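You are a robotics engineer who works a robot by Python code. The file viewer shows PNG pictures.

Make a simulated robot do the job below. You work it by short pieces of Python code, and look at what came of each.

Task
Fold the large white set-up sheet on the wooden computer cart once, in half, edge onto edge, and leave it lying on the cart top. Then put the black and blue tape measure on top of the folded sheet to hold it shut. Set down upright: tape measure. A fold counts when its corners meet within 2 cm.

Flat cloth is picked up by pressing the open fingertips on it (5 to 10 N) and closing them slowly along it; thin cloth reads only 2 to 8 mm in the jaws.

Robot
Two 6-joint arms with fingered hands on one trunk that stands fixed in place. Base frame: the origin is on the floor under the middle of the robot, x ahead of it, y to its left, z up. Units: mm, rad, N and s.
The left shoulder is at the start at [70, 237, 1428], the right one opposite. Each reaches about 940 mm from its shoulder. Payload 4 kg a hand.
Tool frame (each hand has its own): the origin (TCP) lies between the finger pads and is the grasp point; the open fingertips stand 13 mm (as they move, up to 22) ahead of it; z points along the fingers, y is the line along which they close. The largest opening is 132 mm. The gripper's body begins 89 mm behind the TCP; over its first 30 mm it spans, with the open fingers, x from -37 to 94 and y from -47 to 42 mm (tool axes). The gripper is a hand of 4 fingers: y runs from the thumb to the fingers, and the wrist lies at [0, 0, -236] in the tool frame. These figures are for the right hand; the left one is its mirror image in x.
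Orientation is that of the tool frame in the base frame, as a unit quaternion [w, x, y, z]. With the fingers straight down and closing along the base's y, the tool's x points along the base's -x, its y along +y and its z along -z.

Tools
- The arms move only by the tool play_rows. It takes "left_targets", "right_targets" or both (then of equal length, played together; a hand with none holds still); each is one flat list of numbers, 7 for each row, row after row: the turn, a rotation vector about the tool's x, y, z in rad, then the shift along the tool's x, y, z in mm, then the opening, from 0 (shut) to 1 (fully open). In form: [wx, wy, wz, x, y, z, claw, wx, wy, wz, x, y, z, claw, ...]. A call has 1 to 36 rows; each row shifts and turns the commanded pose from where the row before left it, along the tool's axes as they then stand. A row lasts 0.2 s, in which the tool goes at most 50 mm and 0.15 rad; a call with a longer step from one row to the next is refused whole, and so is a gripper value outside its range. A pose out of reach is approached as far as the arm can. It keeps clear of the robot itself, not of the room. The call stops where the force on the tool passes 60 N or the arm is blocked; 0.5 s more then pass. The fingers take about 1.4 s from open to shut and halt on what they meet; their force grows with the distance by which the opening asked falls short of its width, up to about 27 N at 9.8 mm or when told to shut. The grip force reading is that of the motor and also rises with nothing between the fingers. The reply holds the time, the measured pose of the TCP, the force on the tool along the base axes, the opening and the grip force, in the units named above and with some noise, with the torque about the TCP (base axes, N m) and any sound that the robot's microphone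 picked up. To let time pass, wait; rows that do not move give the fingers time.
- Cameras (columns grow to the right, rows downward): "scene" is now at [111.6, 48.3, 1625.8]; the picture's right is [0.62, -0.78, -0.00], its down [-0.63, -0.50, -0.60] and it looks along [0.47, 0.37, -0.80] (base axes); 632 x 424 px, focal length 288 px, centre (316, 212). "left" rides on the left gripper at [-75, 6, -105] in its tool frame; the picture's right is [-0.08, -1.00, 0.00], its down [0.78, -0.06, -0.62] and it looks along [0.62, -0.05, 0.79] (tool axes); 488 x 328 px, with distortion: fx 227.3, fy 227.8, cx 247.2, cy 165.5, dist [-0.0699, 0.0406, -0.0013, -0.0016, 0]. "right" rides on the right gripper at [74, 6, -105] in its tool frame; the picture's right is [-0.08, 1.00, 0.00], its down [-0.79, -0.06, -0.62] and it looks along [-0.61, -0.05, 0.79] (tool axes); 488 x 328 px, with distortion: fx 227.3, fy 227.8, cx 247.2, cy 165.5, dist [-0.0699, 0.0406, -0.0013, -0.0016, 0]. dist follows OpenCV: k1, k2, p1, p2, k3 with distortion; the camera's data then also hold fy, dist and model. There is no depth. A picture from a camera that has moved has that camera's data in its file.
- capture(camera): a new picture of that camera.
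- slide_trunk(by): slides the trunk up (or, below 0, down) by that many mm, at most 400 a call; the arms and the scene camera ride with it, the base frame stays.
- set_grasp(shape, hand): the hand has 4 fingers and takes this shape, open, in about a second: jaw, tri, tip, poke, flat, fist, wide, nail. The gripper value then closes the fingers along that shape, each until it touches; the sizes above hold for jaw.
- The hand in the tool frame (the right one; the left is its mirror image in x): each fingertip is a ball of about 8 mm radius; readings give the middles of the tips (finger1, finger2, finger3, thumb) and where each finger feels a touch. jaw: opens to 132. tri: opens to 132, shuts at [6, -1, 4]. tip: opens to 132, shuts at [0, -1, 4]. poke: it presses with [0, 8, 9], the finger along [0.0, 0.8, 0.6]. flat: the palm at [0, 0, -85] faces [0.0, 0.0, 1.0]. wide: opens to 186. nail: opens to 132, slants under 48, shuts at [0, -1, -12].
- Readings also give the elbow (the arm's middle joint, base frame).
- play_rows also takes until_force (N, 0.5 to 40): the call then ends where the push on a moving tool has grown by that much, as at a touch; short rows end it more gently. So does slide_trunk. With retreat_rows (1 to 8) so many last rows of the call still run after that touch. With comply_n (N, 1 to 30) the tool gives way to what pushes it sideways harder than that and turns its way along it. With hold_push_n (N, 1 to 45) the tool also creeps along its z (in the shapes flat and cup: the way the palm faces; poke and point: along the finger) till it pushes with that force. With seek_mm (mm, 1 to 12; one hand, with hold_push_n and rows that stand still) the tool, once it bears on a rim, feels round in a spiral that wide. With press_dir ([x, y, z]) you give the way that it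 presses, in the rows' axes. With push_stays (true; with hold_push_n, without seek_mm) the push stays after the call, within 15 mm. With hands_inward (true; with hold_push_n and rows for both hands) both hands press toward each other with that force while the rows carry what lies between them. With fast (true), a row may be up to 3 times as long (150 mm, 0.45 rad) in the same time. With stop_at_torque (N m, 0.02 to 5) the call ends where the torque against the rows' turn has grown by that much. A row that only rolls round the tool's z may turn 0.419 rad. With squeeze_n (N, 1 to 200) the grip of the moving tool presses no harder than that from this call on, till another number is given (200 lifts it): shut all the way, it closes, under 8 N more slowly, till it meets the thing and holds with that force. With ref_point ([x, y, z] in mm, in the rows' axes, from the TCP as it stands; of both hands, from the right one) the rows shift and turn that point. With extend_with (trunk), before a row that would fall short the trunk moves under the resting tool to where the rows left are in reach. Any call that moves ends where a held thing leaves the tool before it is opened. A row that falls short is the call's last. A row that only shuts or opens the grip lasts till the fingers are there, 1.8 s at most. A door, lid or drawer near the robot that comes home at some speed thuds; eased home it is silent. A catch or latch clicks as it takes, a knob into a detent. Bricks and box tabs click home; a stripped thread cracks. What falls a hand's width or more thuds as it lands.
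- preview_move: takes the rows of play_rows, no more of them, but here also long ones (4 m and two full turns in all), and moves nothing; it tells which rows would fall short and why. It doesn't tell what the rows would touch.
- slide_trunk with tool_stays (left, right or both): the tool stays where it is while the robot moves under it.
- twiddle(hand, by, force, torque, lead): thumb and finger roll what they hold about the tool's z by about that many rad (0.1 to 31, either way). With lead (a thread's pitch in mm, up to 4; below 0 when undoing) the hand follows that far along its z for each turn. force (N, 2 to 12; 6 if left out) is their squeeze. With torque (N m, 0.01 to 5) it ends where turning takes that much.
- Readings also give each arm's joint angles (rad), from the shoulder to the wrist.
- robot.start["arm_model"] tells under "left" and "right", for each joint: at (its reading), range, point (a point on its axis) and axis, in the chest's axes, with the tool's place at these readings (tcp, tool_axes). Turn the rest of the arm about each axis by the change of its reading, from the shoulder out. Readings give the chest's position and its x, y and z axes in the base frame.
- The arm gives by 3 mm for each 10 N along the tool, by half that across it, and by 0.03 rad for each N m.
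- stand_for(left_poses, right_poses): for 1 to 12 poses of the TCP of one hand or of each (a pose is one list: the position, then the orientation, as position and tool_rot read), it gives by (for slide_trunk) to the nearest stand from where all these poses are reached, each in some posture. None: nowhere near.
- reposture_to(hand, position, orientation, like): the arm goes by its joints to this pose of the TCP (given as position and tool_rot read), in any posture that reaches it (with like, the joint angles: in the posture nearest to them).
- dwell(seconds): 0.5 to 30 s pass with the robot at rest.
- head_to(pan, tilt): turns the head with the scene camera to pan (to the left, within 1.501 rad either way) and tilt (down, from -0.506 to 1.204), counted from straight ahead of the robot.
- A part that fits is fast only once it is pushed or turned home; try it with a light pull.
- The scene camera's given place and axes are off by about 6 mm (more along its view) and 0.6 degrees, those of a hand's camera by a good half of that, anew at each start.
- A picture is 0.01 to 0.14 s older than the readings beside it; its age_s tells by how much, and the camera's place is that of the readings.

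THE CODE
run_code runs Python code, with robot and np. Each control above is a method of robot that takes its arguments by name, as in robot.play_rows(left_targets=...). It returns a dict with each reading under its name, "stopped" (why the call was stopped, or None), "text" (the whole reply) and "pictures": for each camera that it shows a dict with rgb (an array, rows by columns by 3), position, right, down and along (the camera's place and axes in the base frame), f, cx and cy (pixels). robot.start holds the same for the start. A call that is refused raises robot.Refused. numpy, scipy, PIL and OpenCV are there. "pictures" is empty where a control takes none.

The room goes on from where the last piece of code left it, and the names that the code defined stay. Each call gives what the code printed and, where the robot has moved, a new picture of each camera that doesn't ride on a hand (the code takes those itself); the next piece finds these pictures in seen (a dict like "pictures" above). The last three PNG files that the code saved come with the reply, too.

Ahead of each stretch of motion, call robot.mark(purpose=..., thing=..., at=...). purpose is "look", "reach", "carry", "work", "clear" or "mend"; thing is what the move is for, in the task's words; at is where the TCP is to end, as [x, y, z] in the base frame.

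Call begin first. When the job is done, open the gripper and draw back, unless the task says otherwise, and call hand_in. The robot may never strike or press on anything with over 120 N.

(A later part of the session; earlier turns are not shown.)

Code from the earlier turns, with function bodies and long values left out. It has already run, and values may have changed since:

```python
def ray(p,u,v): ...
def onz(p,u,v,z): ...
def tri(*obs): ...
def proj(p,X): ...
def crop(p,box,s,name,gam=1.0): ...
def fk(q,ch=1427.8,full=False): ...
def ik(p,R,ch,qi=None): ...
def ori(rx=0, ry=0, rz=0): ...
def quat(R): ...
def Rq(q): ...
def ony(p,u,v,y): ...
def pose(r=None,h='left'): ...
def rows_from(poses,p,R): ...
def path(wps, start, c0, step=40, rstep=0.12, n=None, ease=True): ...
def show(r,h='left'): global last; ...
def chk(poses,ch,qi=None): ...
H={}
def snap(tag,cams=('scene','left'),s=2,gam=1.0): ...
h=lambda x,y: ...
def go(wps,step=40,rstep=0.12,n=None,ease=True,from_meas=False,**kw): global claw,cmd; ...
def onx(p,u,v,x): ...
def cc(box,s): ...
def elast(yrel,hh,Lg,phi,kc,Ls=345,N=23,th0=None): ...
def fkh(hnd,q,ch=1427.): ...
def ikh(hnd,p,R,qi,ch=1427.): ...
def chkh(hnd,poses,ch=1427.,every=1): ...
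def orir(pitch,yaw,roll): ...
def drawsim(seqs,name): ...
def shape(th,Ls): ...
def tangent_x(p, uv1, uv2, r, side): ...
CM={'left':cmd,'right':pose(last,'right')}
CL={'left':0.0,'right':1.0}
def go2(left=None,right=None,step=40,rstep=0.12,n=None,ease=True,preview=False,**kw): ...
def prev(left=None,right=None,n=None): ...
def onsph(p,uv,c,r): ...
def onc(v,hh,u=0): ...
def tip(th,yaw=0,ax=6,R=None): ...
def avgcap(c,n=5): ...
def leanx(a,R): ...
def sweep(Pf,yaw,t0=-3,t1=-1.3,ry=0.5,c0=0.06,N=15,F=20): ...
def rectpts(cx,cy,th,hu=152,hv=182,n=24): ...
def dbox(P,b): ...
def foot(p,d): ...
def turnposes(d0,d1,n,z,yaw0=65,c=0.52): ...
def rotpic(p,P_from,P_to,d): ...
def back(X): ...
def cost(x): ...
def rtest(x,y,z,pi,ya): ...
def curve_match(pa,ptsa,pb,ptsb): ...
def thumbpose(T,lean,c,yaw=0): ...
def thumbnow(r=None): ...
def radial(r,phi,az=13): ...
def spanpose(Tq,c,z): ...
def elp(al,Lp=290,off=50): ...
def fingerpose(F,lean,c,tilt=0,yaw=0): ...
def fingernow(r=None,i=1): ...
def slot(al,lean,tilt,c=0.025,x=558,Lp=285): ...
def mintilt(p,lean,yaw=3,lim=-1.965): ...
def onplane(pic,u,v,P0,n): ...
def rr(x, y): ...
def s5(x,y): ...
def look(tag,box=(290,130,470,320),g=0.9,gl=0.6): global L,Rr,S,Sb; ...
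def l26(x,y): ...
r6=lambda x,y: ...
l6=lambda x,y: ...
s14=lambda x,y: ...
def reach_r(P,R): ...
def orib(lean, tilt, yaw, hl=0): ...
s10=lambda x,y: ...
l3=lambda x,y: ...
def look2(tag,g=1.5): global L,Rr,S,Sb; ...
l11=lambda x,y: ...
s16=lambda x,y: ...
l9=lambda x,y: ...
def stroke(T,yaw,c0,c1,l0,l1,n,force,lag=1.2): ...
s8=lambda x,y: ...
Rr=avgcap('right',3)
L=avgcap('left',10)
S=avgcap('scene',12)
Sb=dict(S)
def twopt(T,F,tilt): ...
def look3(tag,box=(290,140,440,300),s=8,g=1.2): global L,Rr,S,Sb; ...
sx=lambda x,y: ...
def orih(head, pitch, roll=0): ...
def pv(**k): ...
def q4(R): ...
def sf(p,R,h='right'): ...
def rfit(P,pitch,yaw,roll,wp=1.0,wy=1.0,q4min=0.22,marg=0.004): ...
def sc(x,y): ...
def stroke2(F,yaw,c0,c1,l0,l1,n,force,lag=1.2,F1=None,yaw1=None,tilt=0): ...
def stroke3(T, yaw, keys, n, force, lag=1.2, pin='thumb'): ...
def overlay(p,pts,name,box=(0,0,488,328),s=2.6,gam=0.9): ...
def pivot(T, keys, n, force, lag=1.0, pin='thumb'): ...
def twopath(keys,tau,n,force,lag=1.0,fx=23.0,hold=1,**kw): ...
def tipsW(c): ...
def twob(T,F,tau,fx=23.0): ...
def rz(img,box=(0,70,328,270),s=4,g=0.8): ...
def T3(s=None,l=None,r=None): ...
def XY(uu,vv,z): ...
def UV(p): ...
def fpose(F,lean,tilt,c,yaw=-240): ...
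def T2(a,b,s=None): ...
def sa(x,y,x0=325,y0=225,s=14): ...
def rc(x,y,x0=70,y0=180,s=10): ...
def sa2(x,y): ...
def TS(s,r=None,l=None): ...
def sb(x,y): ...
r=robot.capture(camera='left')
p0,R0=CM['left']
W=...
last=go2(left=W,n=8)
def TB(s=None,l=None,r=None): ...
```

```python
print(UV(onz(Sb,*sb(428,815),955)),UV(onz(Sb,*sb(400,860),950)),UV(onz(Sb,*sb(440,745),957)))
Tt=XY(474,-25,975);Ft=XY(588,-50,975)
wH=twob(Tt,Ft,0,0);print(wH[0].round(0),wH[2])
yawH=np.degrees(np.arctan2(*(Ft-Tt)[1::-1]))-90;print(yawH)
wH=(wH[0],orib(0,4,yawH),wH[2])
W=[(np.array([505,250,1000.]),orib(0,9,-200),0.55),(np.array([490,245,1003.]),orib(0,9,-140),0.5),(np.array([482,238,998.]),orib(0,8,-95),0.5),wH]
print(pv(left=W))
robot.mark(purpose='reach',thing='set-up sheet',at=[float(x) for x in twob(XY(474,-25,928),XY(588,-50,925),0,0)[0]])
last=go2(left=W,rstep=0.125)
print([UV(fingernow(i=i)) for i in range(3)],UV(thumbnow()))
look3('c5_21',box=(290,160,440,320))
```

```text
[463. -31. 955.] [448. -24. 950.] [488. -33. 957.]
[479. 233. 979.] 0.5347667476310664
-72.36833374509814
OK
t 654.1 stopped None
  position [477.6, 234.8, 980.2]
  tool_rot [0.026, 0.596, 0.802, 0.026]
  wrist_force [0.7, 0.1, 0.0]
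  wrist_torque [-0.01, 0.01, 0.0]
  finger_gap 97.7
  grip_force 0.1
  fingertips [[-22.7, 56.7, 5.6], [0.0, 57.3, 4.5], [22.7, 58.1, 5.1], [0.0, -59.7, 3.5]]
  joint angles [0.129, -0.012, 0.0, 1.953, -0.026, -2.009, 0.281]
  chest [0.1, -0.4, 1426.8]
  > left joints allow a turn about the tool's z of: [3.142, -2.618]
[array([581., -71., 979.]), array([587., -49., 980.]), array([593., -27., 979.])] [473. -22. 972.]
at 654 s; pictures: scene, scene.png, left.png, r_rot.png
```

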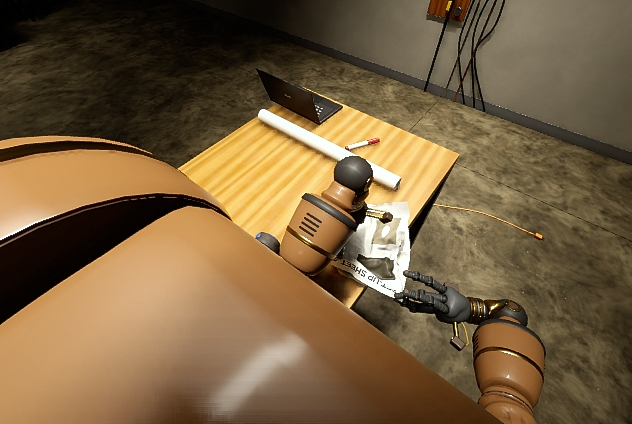

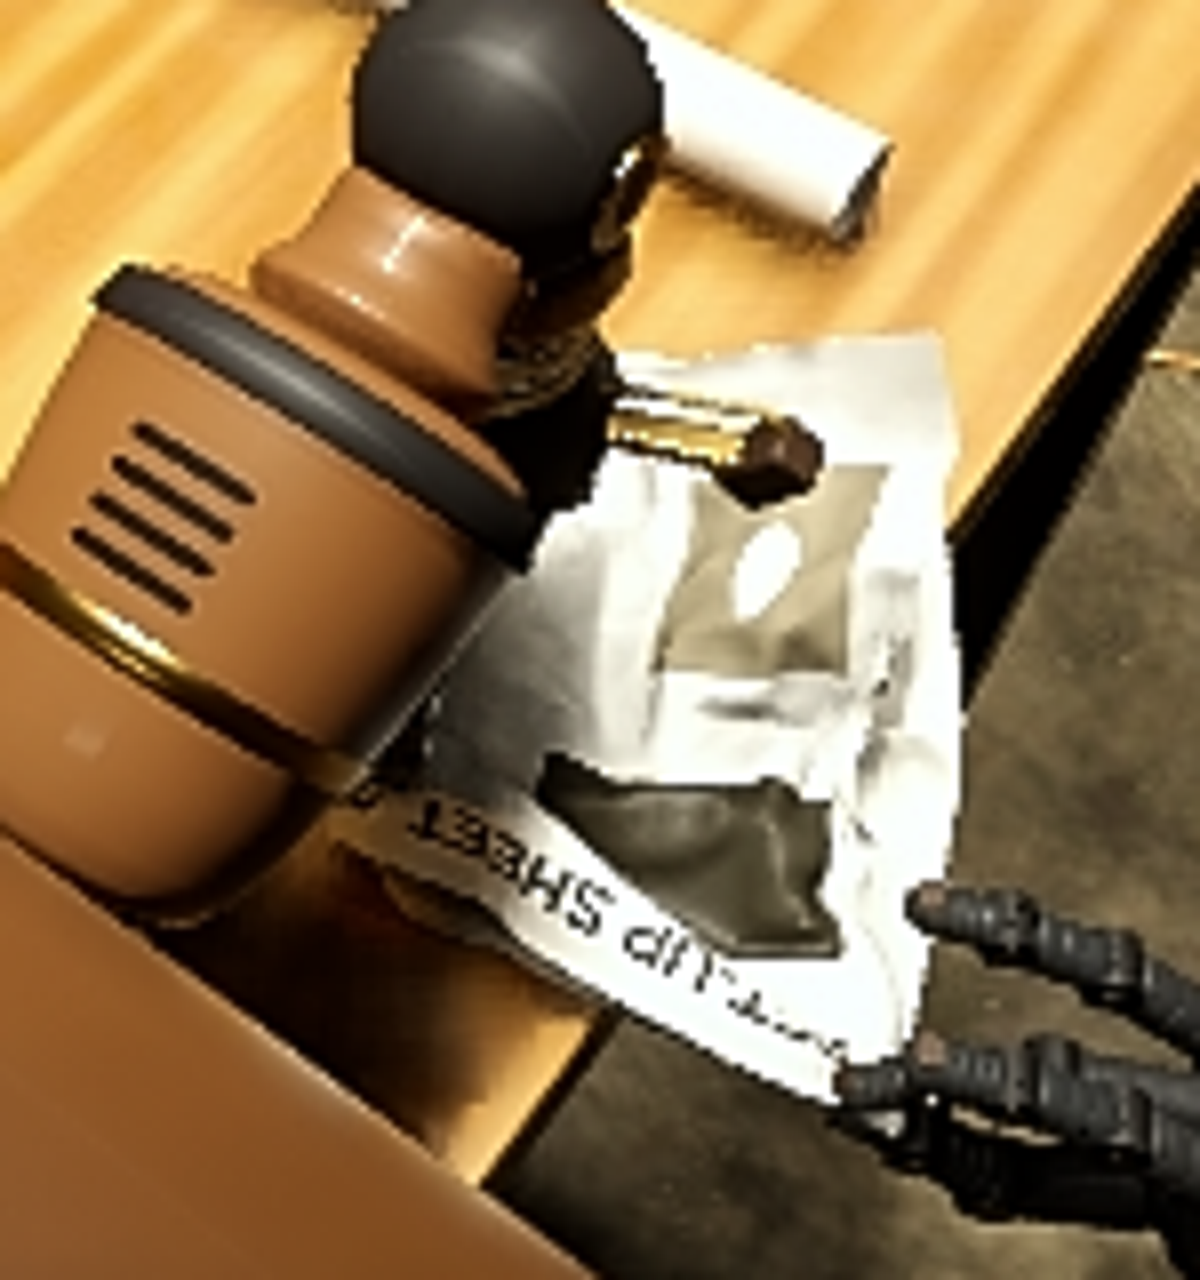

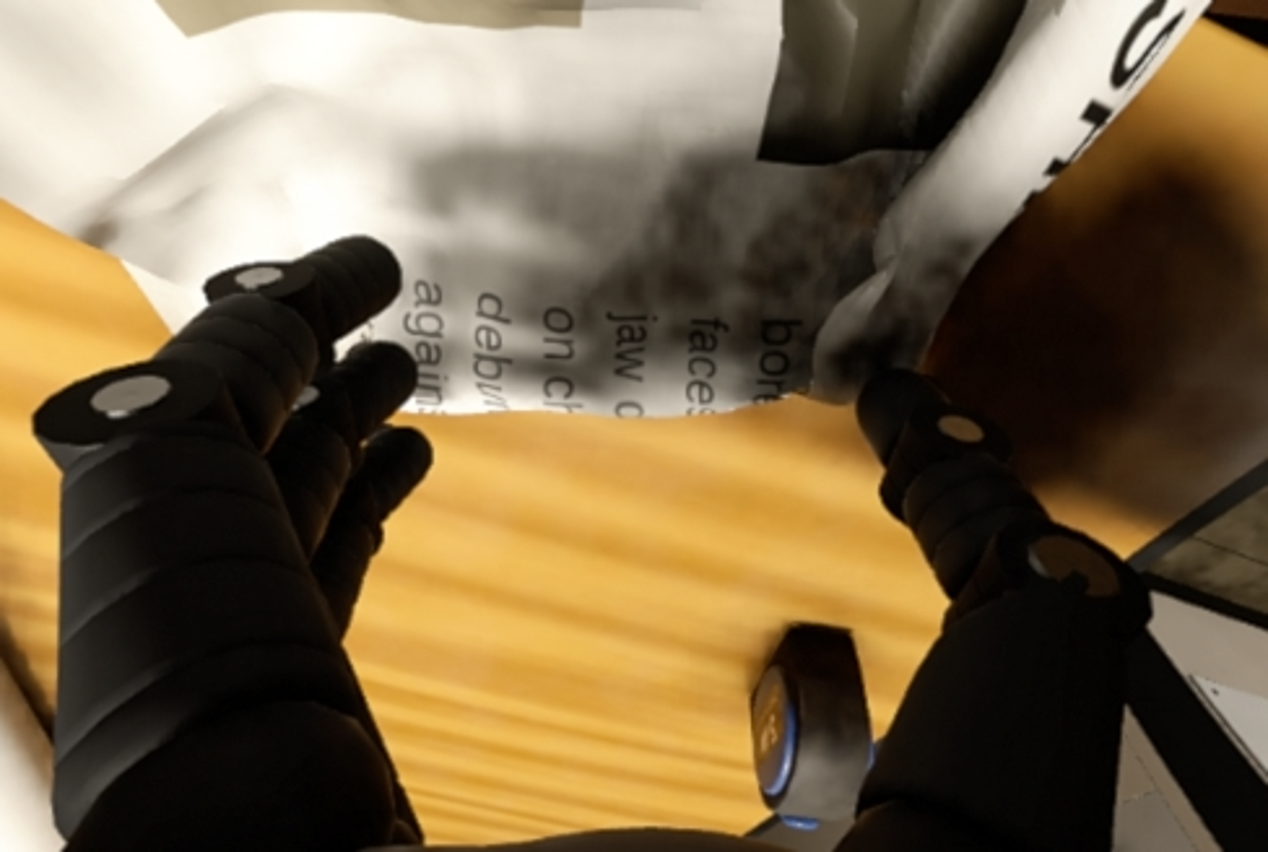

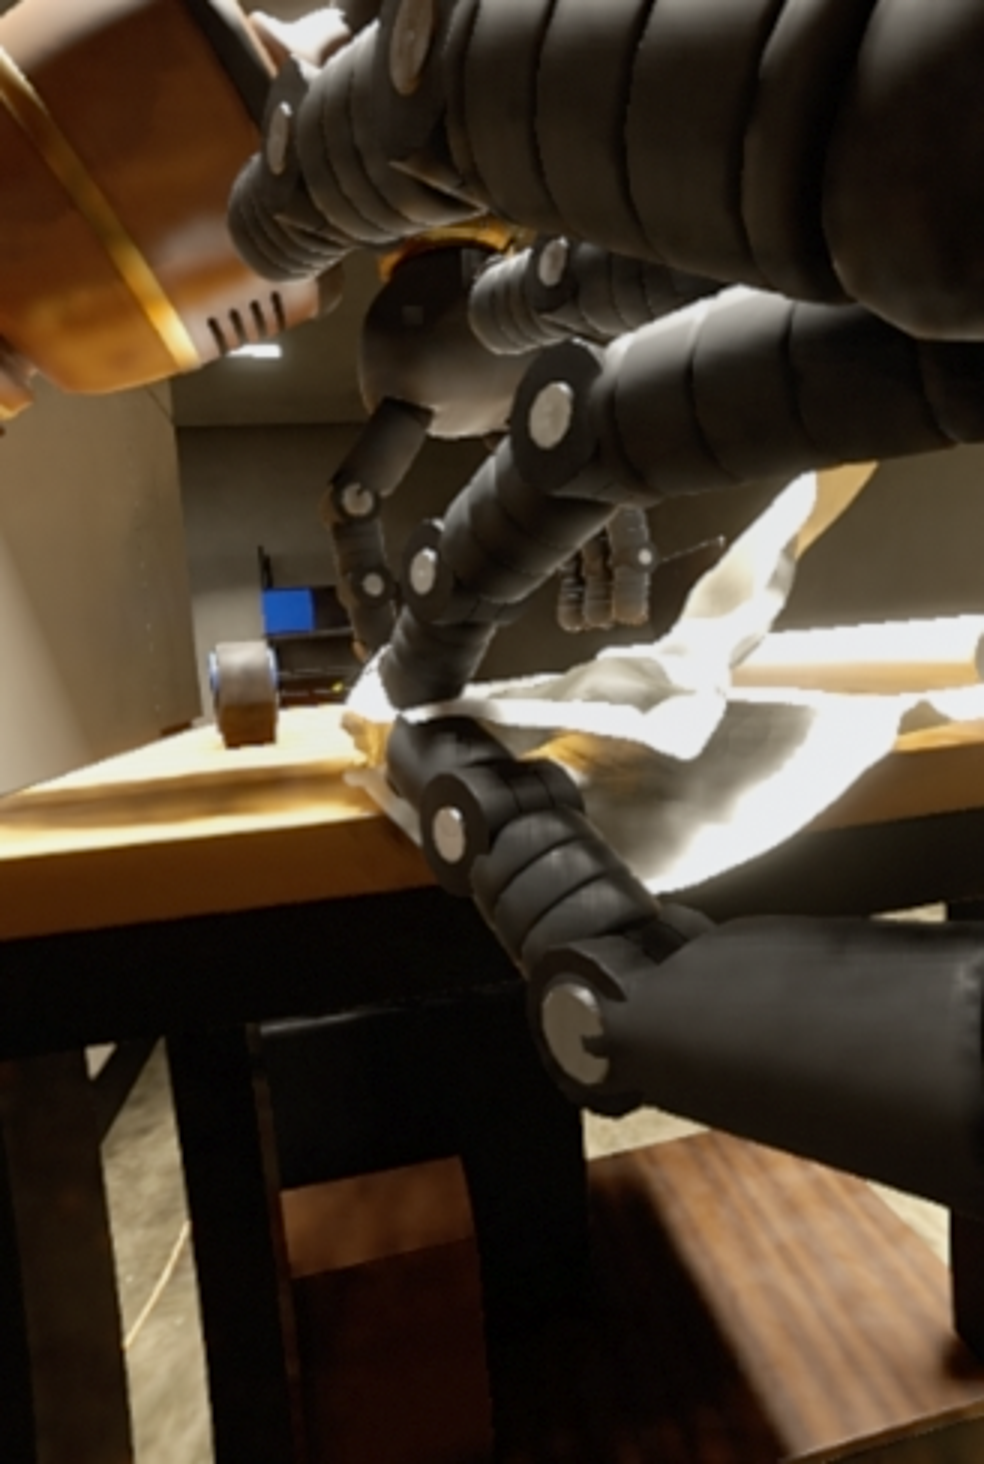

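```python
L1=H['c5_20l'];L2=H['c5_21l']
print('b',T2((275,213),(783,322)),'f',T2((358,233),(708,322)),'a',T2((648,305),(428,285)),'drect',T2((333,362),(758,160)),'lrect',T2((467,441),(582,27)),T2((673,509),(187,36)))
print('S',TB((590,905),(1150,40)),'H',TB((545,878),(1085,130)),'E',TB((500,850),(1050,180)))
print('drect2',TB((540,795),(930,150)))
for p in [(815,370),(880,250),(850,300),(925,360),(900,330)]:
    print(p,[UV(onz(L,*l26(*p),z))[:2] for z in (930,940,950,960)])
crop(L,(260,30,440,200),7,'a.png',0.5)
```

```text
b (array([497., -29., 937.]), array([1.6, 1.6])) f (array([517., -32., 940.]), array([1.8, 1.8])) a (array([593., -51., 936.]), array([0.7, 0.7])) drect (array([502., -72., 940.]), array([1.7, 1.7])) lrect (array([ 537., -103.,  940.]), array([1., 1.])) (array([ 605., -113.,  963.]), array([1.1, 1.1]))
S (array([422., 145., 958.]), array([438., -85., 958.]), array([1.3, 1.3])) H (array([421., 160., 958.]), array([444., -72., 958.]), array([2.2, 2.2])) E (array([420., 173., 959.]), array([450., -60., 959.]), array([5.7, 5.7]))
drect2 (array([444., 176., 957.]), array([473., -70., 957.]), array([4., 4.]))
(815, 370) [array([489.,  -9.]), array([490., -15.]), array([492., -21.]), array([494., -28.])]
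(880, 250) [array([472., -44.]), array([475., -48.]), array([478., -52.]), array([481., -56.])]
(850, 300) [array([480., -30.]), array([482., -35.]), array([484., -40.]), array([486., -45.])]
(925, 360) [array([457.,  -9.]), array([461., -15.]), array([464., -21.]), array([468., -28.])]
(900, 330) [array([465., -20.]), array([468., -25.]), array([472., -31.]), array([475., -36.])]
at 654 s; pictures: a.png
```

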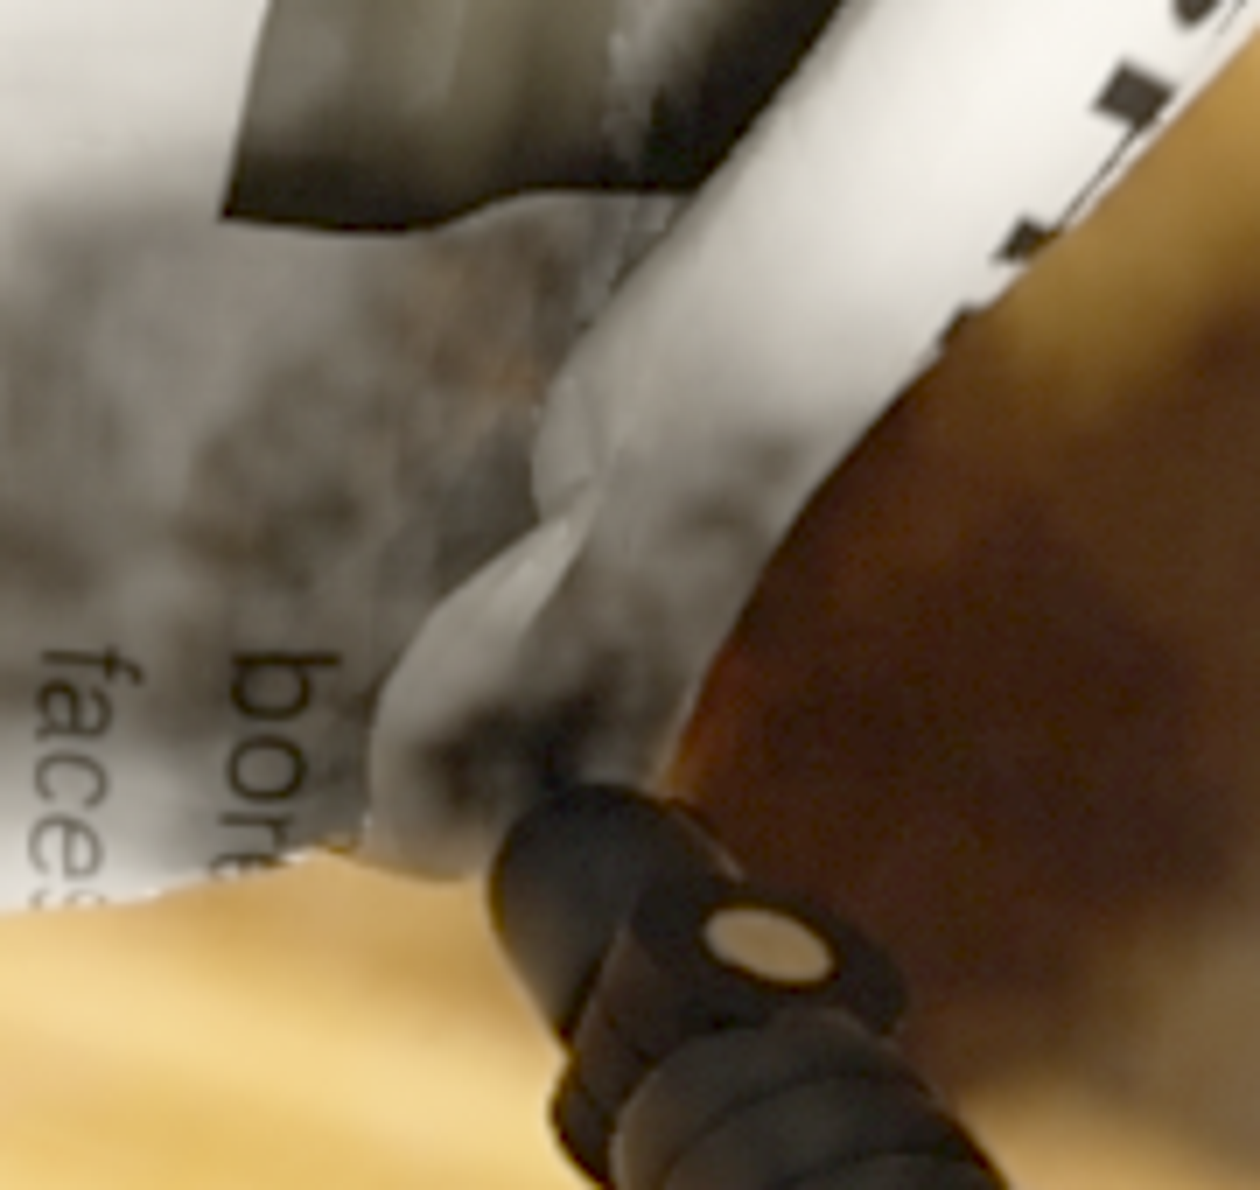

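```python
wT=twob(XY(473,-25,926),XY(587,-50,923.5),0,0);print(wT[0].round(1),wT[2])
wM=twob(XY(473,-24,955),XY(587,-49,955),0,0)
print(pv(left=[wM,wT]))
last=go2(left=[wM,wT],n=9,until_force=12)
print([UV(fingernow(i=i)) for i in range(3)],UV(thumbnow()));show(last,'right')
look3('c5_22',box=(290,160,440,320))
```

```text
[477.9 232.6 929.1] 0.5349110881599304
OK
t 657.0 stopped None
  position [477.1, 236.2, 932.6]
  tool_rot [-0.005, 0.598, 0.802, -0.002]
  wrist_force [-1.9, -1.6, 8.5]
  wrist_torque [-0.03, 0.19, 0.02]
  finger_gap 99.3
  grip_force 0.0
  fingertips [[-22.7, 56.7, 5.6], [0.0, 57.3, 4.5], [22.9, 58.0, 4.8], [0.3, -60.9, 3.1]]
  joint angles [0.134, -0.002, 0.0, 1.801, -0.005, -1.946, 0.288]
  chest [-0.7, -0.7, 1428.1]
  > left joints allow a turn about the tool's z of: [3.142, -2.618]
[array([581., -69., 926.]), array([587., -47., 928.]), array([593., -25., 927.])] [472. -20. 930.]
t 657.0 stopped None
  position [427.8, 47.4, 948.7]
  tool_rot [-0.174, -0.156, 0.697, 0.678]
  wrist_force [0.2, 1.9, -0.1]
  wrist_torque [-0.03, -0.01, 0.02]
  finger_gap 0.0
  grip_force 14.2
  fingertips [[23.0, 77.7, 4.3], [0.4, 6.5, 7.2], [-22.9, 77.5, 3.7], [0.1, -9.5, 3.8]]
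  joint angles [0.375, -0.119, 0.0, 0.815, 1.286, -1.918, -1.946]
  chest [-0.7, -0.7, 1428.1]
  > left joints allow a turn about the tool's z of: [3.142, -2.618]
at 657 s; pictures: scene, scene.png, left.png, r_rot.png
```

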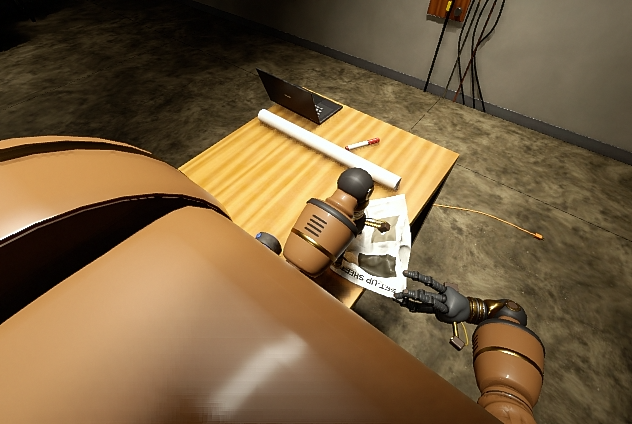

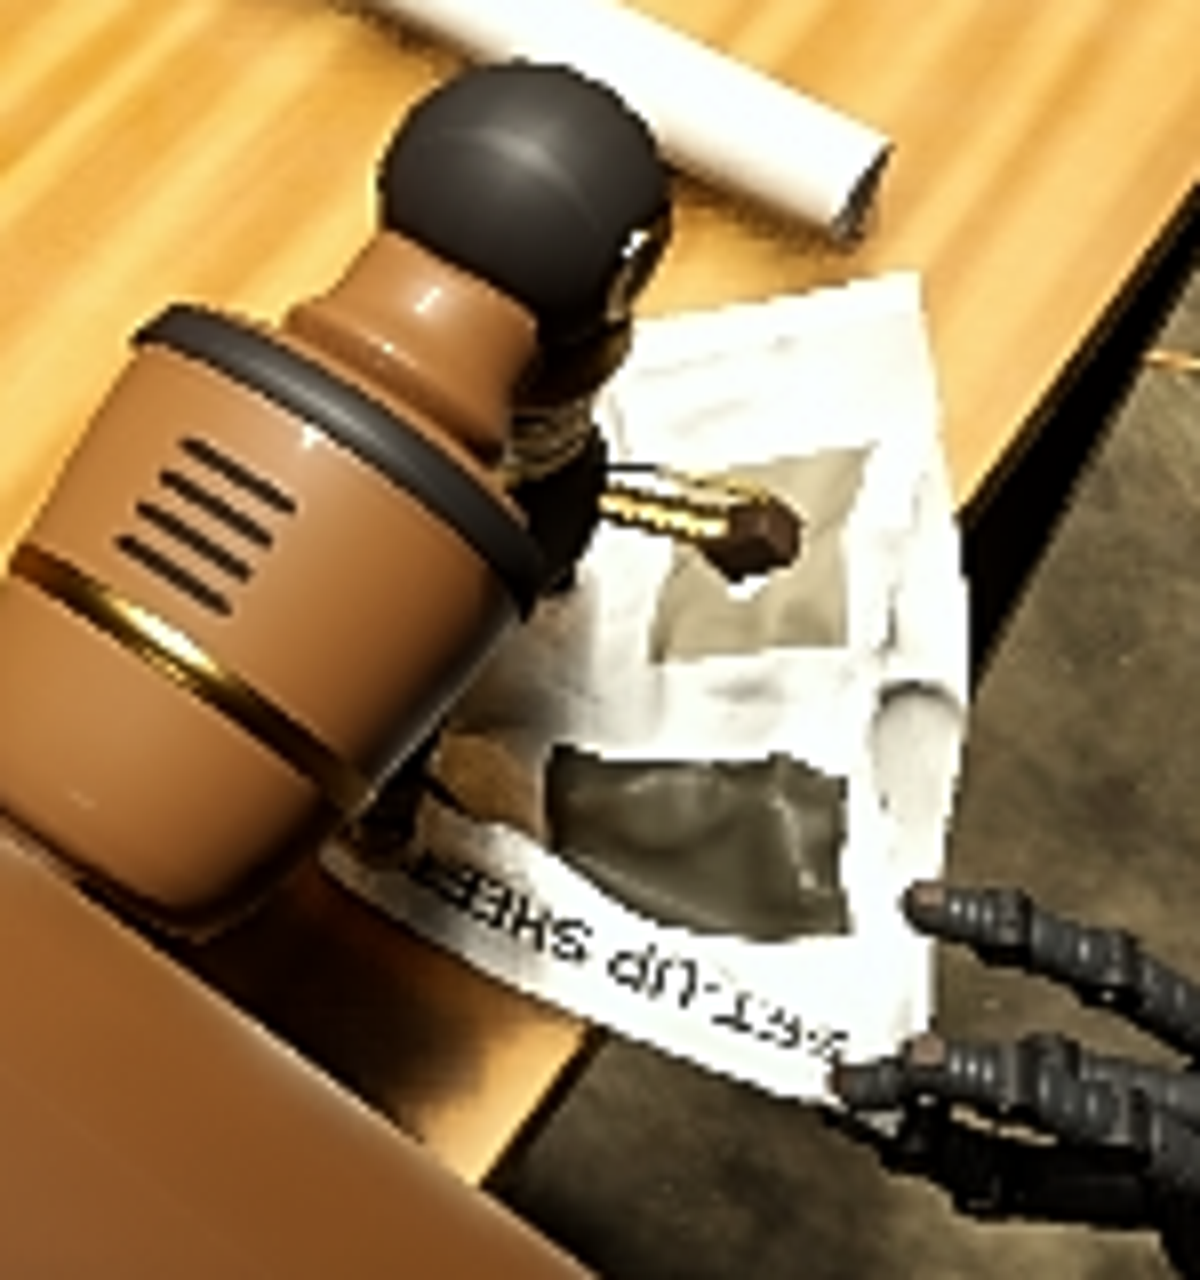

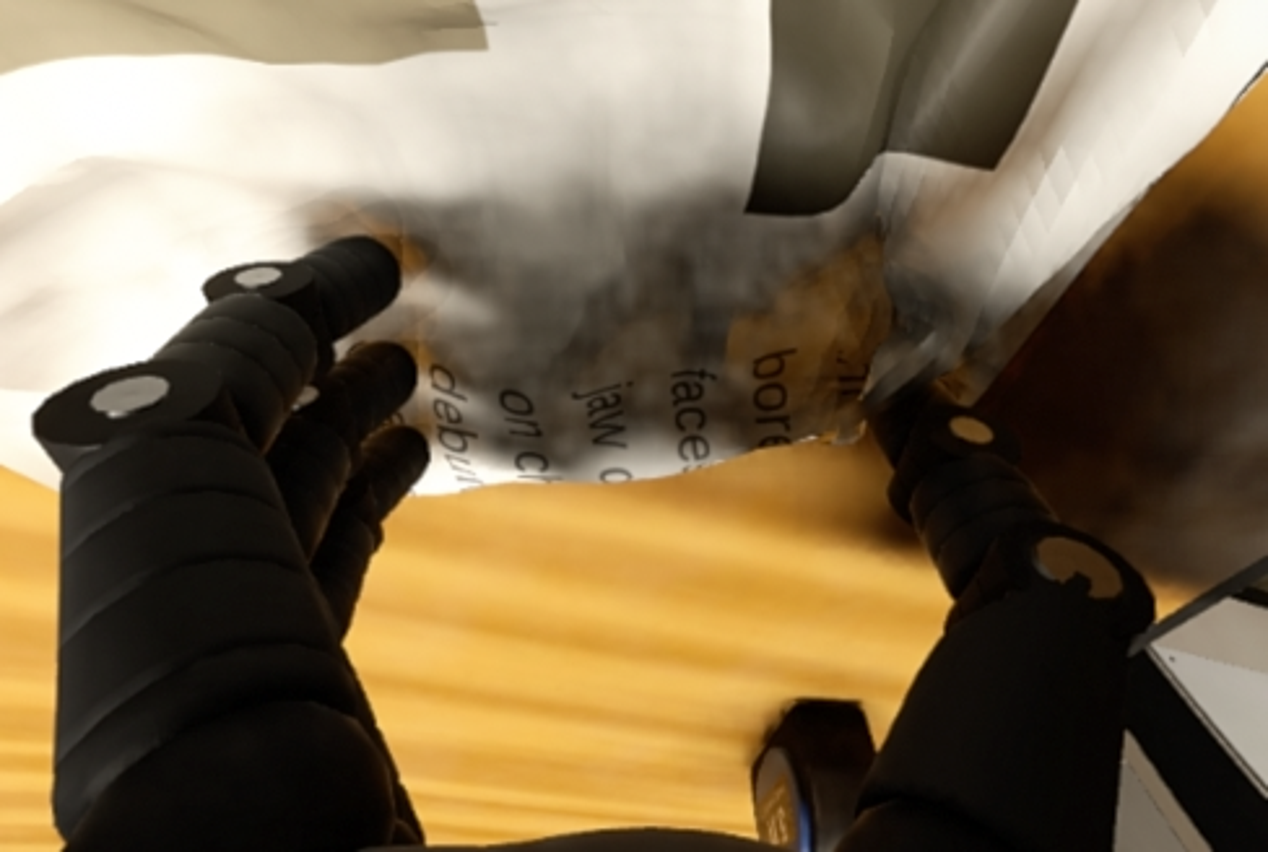

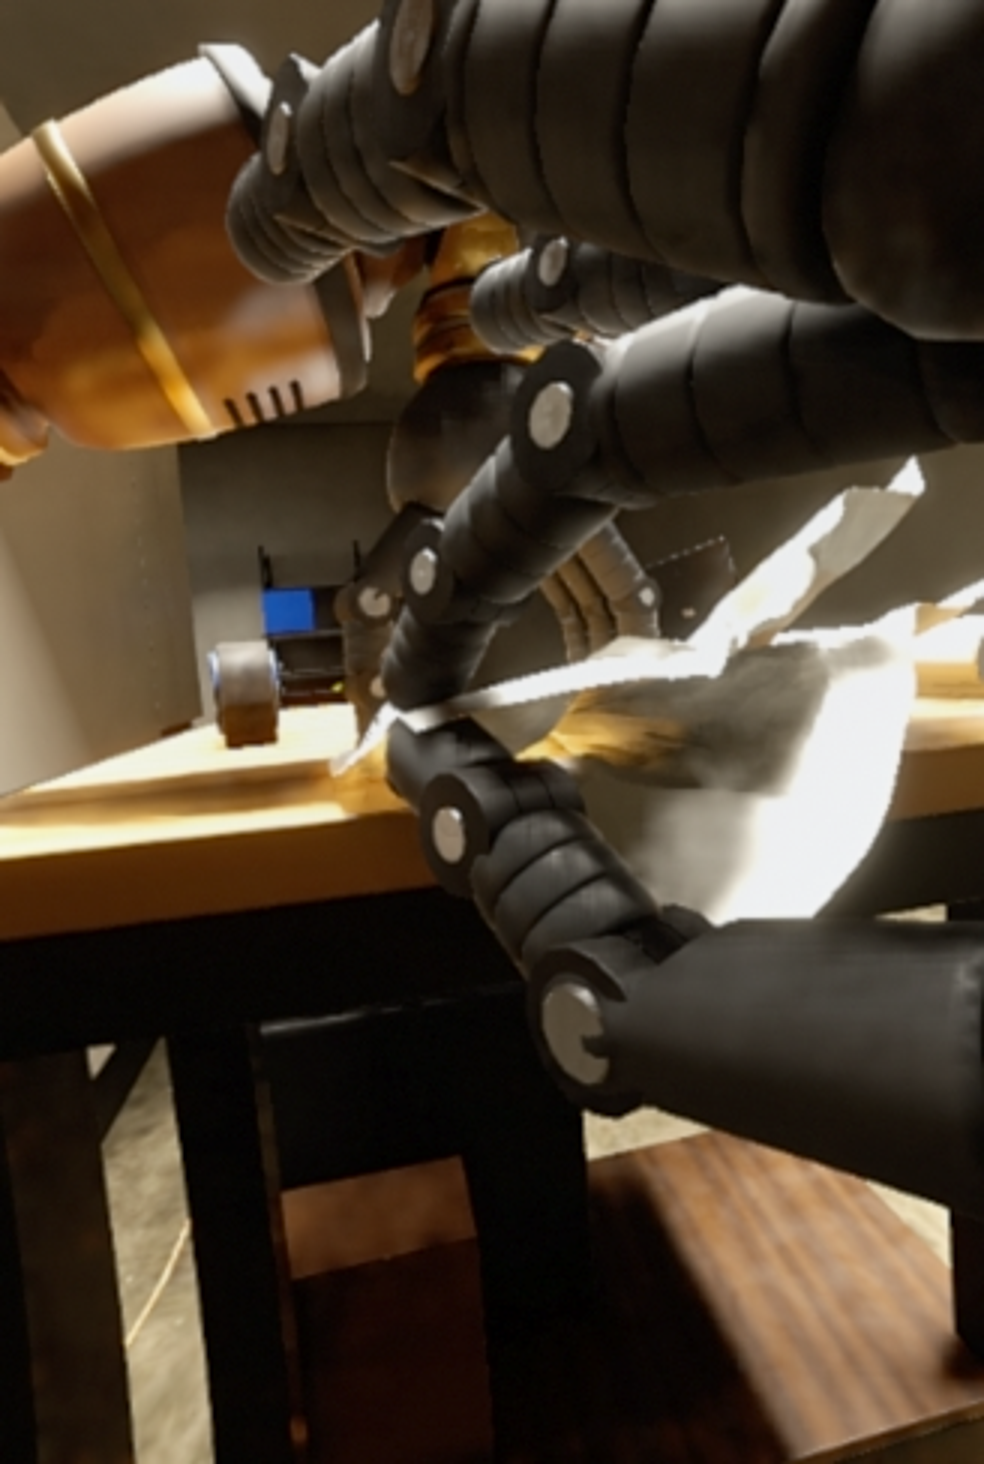

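```python
CM['left']=pose(last,'left')
robot.mark(purpose='work',thing='set-up sheet',at=[float(x) for x in twob(XY(387,-16,925.5),XY(587,-47,924.5),0,0)[0]])
r0=robot.play_rows(left_targets=[0,0,0,0,0,0,CL['left']]*4,hold_push_n=20);show(r0,'left');CM['left']=pose(r0,'left');last=r0
T0=thumbnow();F0=fingernow(i=1);print(UV(T0),UV(F0),T0[2],F0[2])
keys=[(T0,F0),(XY(430,-18,F0[2]+2.0),F0)]
last=twopath(keys,0,11,20,fx=0)
print([UV(fingernow(i=i)) for i in range(3)],UV(thumbnow()));show(last,'right')
look3('c5_23',box=(290,160,440,320))
```

```text
t 658.5 stopped None
  position [476.1, 234.7, 928.1]
  tool_rot [0.0, 0.597, 0.802, 0.002]
  wrist_force [-2.9, -1.8, 17.6]
  wrist_torque [0.01, -0.17, 0.04]
  finger_gap 98.1
  grip_force 0.1
  fingertips [[-22.9, 58.0, 4.7], [0.4, 58.5, 4.8], [22.9, 58.0, 4.8], [-0.3, -58.2, 3.6]]
  joint angles [0.126, -0.005, 0.0, 1.799, -0.007, -1.925, 0.29]
  chest [-1.5, -1.2, 1427.3]
  > left joints allow a turn about the tool's z of: [3.142, -2.618]
[473. -22. 924.] [587. -48. 923.] 924.3125350009053 923.488733885078
t 662.2 stopped None
  position [459.3, 226.0, 927.5]
  tool_rot [-0.005, 0.579, 0.815, -0.004]
  wrist_force [2.3, 0.4, 22.8]
  wrist_torque [-0.09, 0.36, -0.09]
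  finger_gap 143.0
  grip_force 9.7
  fingertips [[-22.6, 77.6, 2.1], [0.0, 76.7, 2.8], [23.1, 79.3, 3.2], [-0.1, -74.4, 3.0]]
  joint angles [0.086, -0.03, 0.0, 1.838, -0.03, -1.939, 0.328]
  chest [-2.2, -0.4, 1426.8]
  > left_touch: [-, -, -, [0.3, -74.7, 12.0]]
  > left joints allow a turn about the tool's z of: [3.316, -2.618]
[array([583., -71., 924.]), array([586., -48., 924.]), array([593., -26., 923.])] [438. -20. 925.]
t 662.2 stopped None
  position [425.2, 45.4, 949.3]
  tool_rot [-0.173, -0.156, 0.697, 0.678]
  wrist_force [-0.7, 0.4, -0.5]
  wrist_torque [0.0, 0.02, 0.01]
  finger_gap 0.0
  grip_force 14.0
  fingertips [[23.0, 77.7, 4.3], [0.4, 6.5, 7.2], [-22.9, 77.5, 3.7], [0.1, -9.5, 3.8]]
  joint angles [0.375, -0.117, 0.0, 0.815, 1.286, -1.92, -1.946]
  chest [-2.2, -0.4, 1426.8]
  > left_touch: [-, -, -, [0.3, -74.7, 12.0]]
  > left joints allow a turn about the tool's z of: [3.316, -2.618]
at 664 s; pictures: scene, scene.png, left.png, r_rot.png
```

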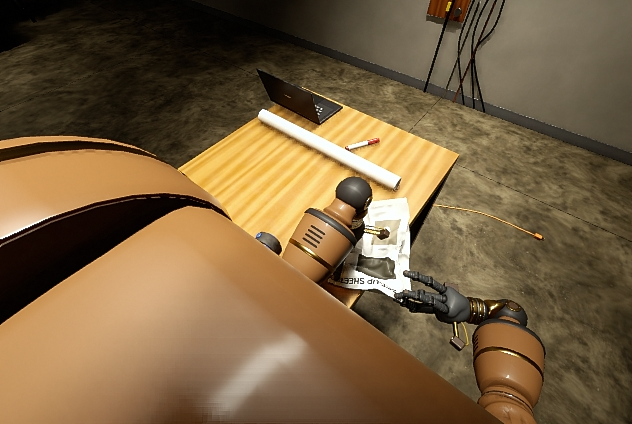

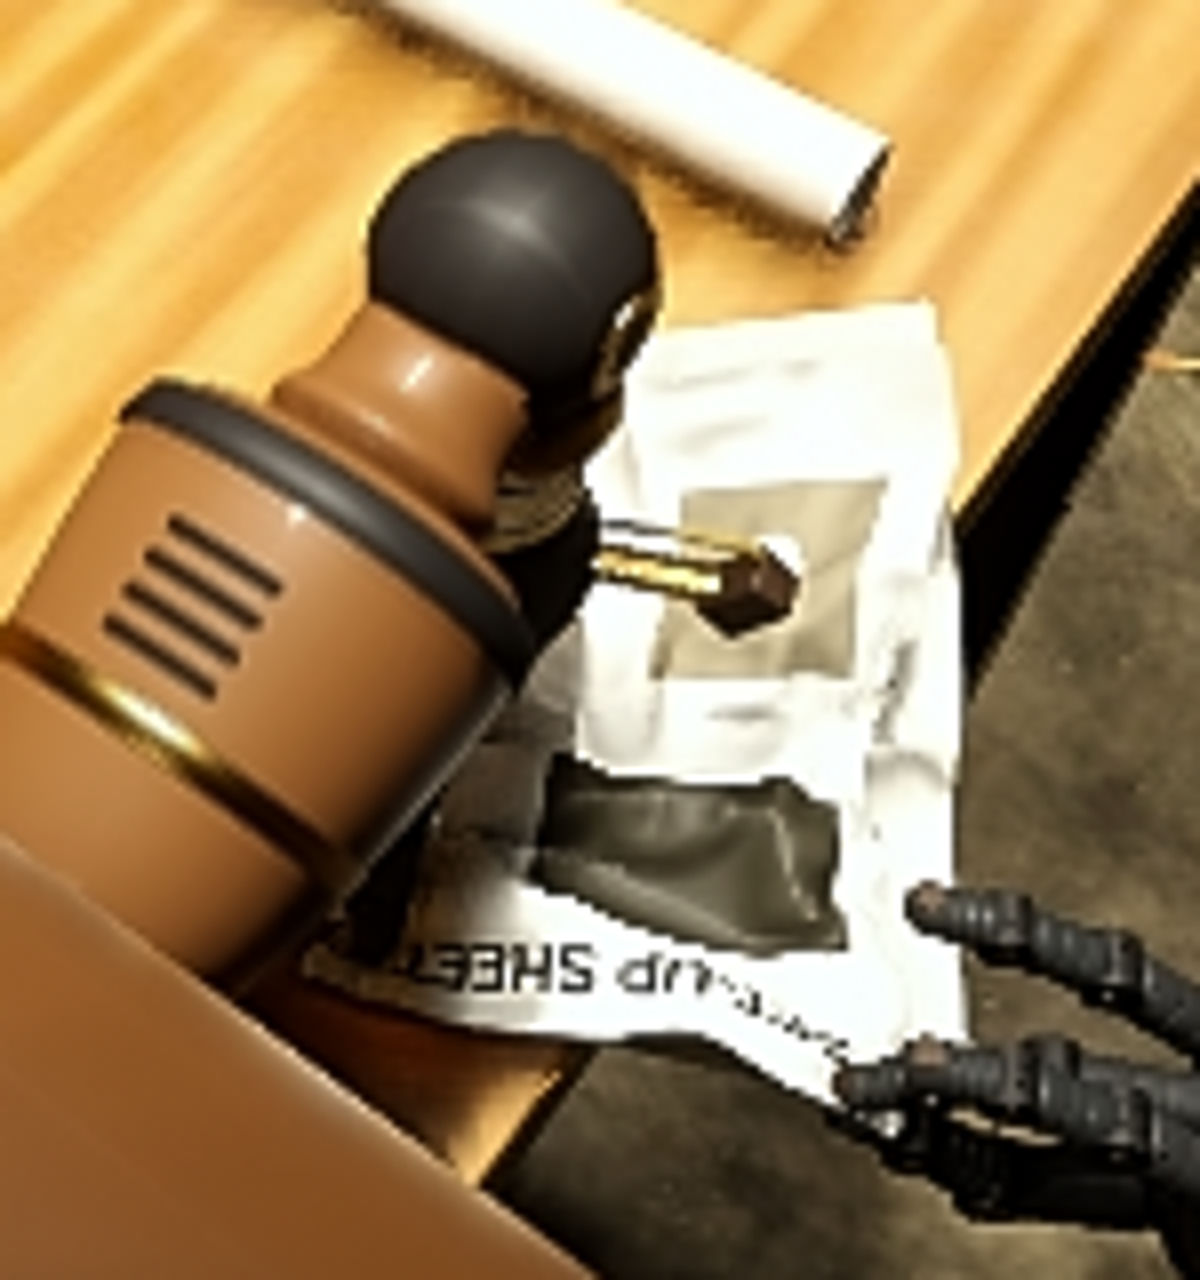

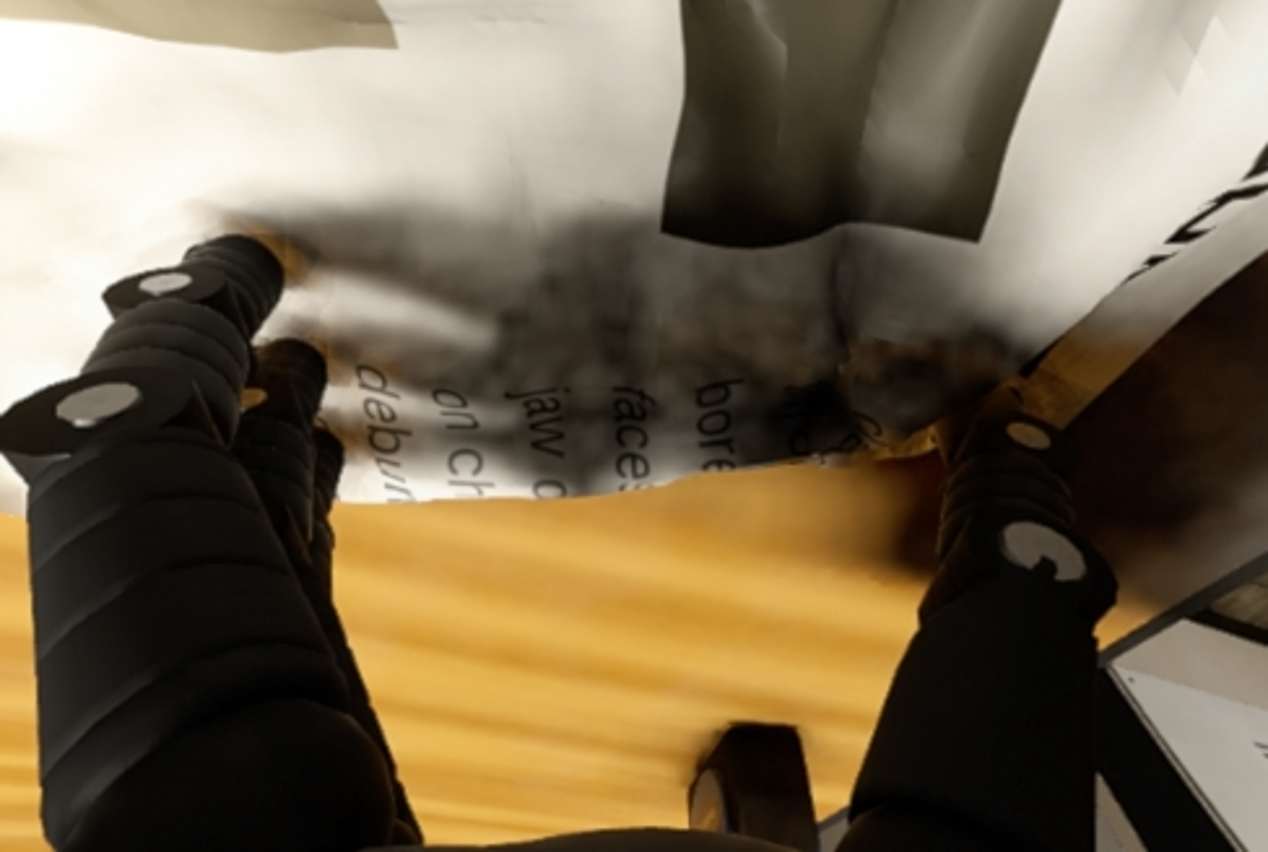

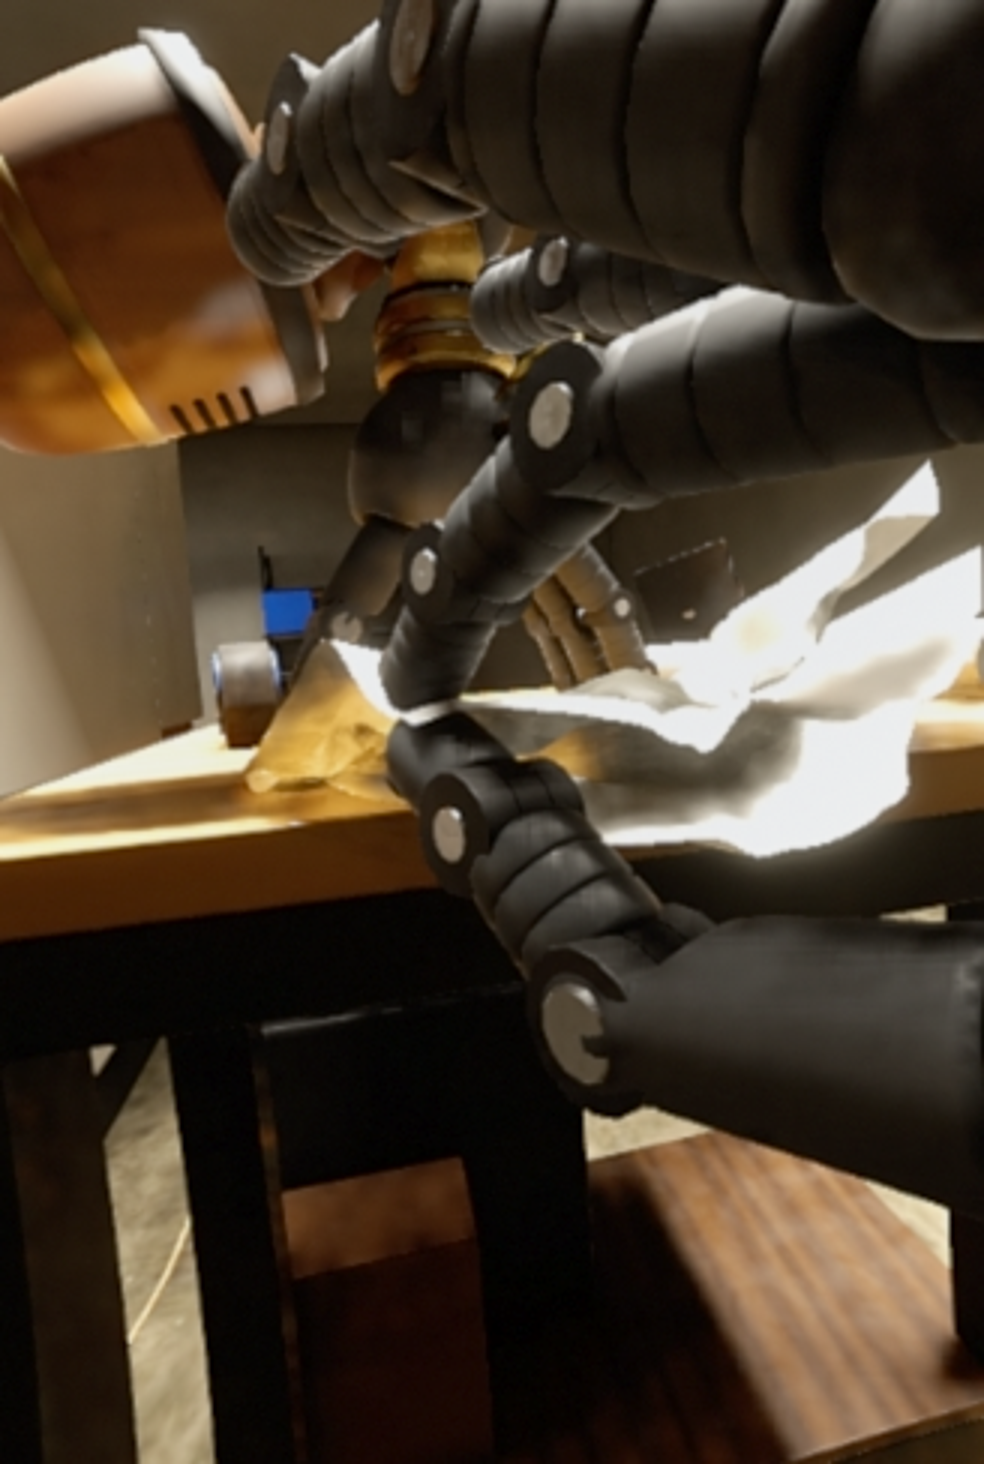

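```python
for nm,p in dict(d=(372,370),o=(450,392),j=(540,392),f=(630,392),b=(718,385),r1=(805,395),r2=(865,420),dr1=(662,232),drm=(845,225),dr2=(978,240),edge=(1075,420),edge2=(1150,355),fb=(630,485),bb=(720,472),rb=(820,455),tb=(930,447)).items():
    print(nm,[UV(onz(L,*l26(*p),z))[:2] for z in (918,928,940)])
print('apex',TB((302,965),None,(248,778)))
print('kink',TB((700,1035),None,(328,640)))
print('dr1',TB((550,757),(662,232)),'dr2',TB((530,878),(978,240)))
print('Afar',TB((935,303),None,(931,461)),'Bfar',TB((935,303),None,(980,547)))
crop(L,(230,60,488,230),5,'a.png',0.45)
crop(S,(322,235,422,310),13,'b.png',0.6)
rz(Rr,(70,190,200,290),10,0.6).save('c.png')
```

```text
d [array([571., -45.]), array([565., -51.]), array([558., -57.])]
o [array([555., -37.]), array([551., -43.]), array([545., -51.])]
j [array([535., -35.]), array([532., -41.]), array([529., -49.])]
f [array([514., -32.]), array([513., -39.]), array([512., -47.])]
b [array([494., -32.]), array([495., -39.]), array([496., -47.])]
r1 [array([474., -27.]), array([477., -34.]), array([480., -43.])]
r2 [array([459., -18.]), array([463., -26.]), array([468., -36.])]
dr1 [array([504., -68.]), array([503., -72.]), array([503., -76.])]
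drm [array([468., -66.]), array([472., -70.]), array([475., -74.])]
dr2 [array([442., -61.]), array([447., -65.]), array([454., -70.])]
edge [array([407., -12.]), array([415., -21.]), array([426., -31.])]
edge2 [array([396., -30.]), array([406., -37.]), array([417., -45.])]
fb [array([518.,  -3.]), array([517., -13.]), array([515., -24.])]
bb [array([494.,  -5.]), array([495., -15.]), array([496., -26.])]
rb [array([469.,  -8.]), array([472., -17.]), array([476., -28.])]
tb [array([442.,  -8.]), array([447., -17.]), array([454., -27.])]
apex (array([359., 213., 921.]), array([418.,   4., 921.]), array([2.3, 2.3]))
kink (array([400.,  96., 968.]), array([ 394., -117.,  968.]), array([0.2, 0.2]))
dr1 (array([472., 190., 927.]), array([504., -71., 927.]), array([0.6, 0.6])) dr2 (array([426., 168., 937.]), array([453., -68., 937.]), array([1.4, 1.4]))
Afar (array([ 644.,  161., 1030.]), array([ 639., -182., 1030.]), array([1.8, 1.8])) Bfar (array([676., 169., 995.]), array([ 670., -192.,  995.]), array([1.7, 1.7]))
at 664 s; pictures: a.png, b.png, c.png
```

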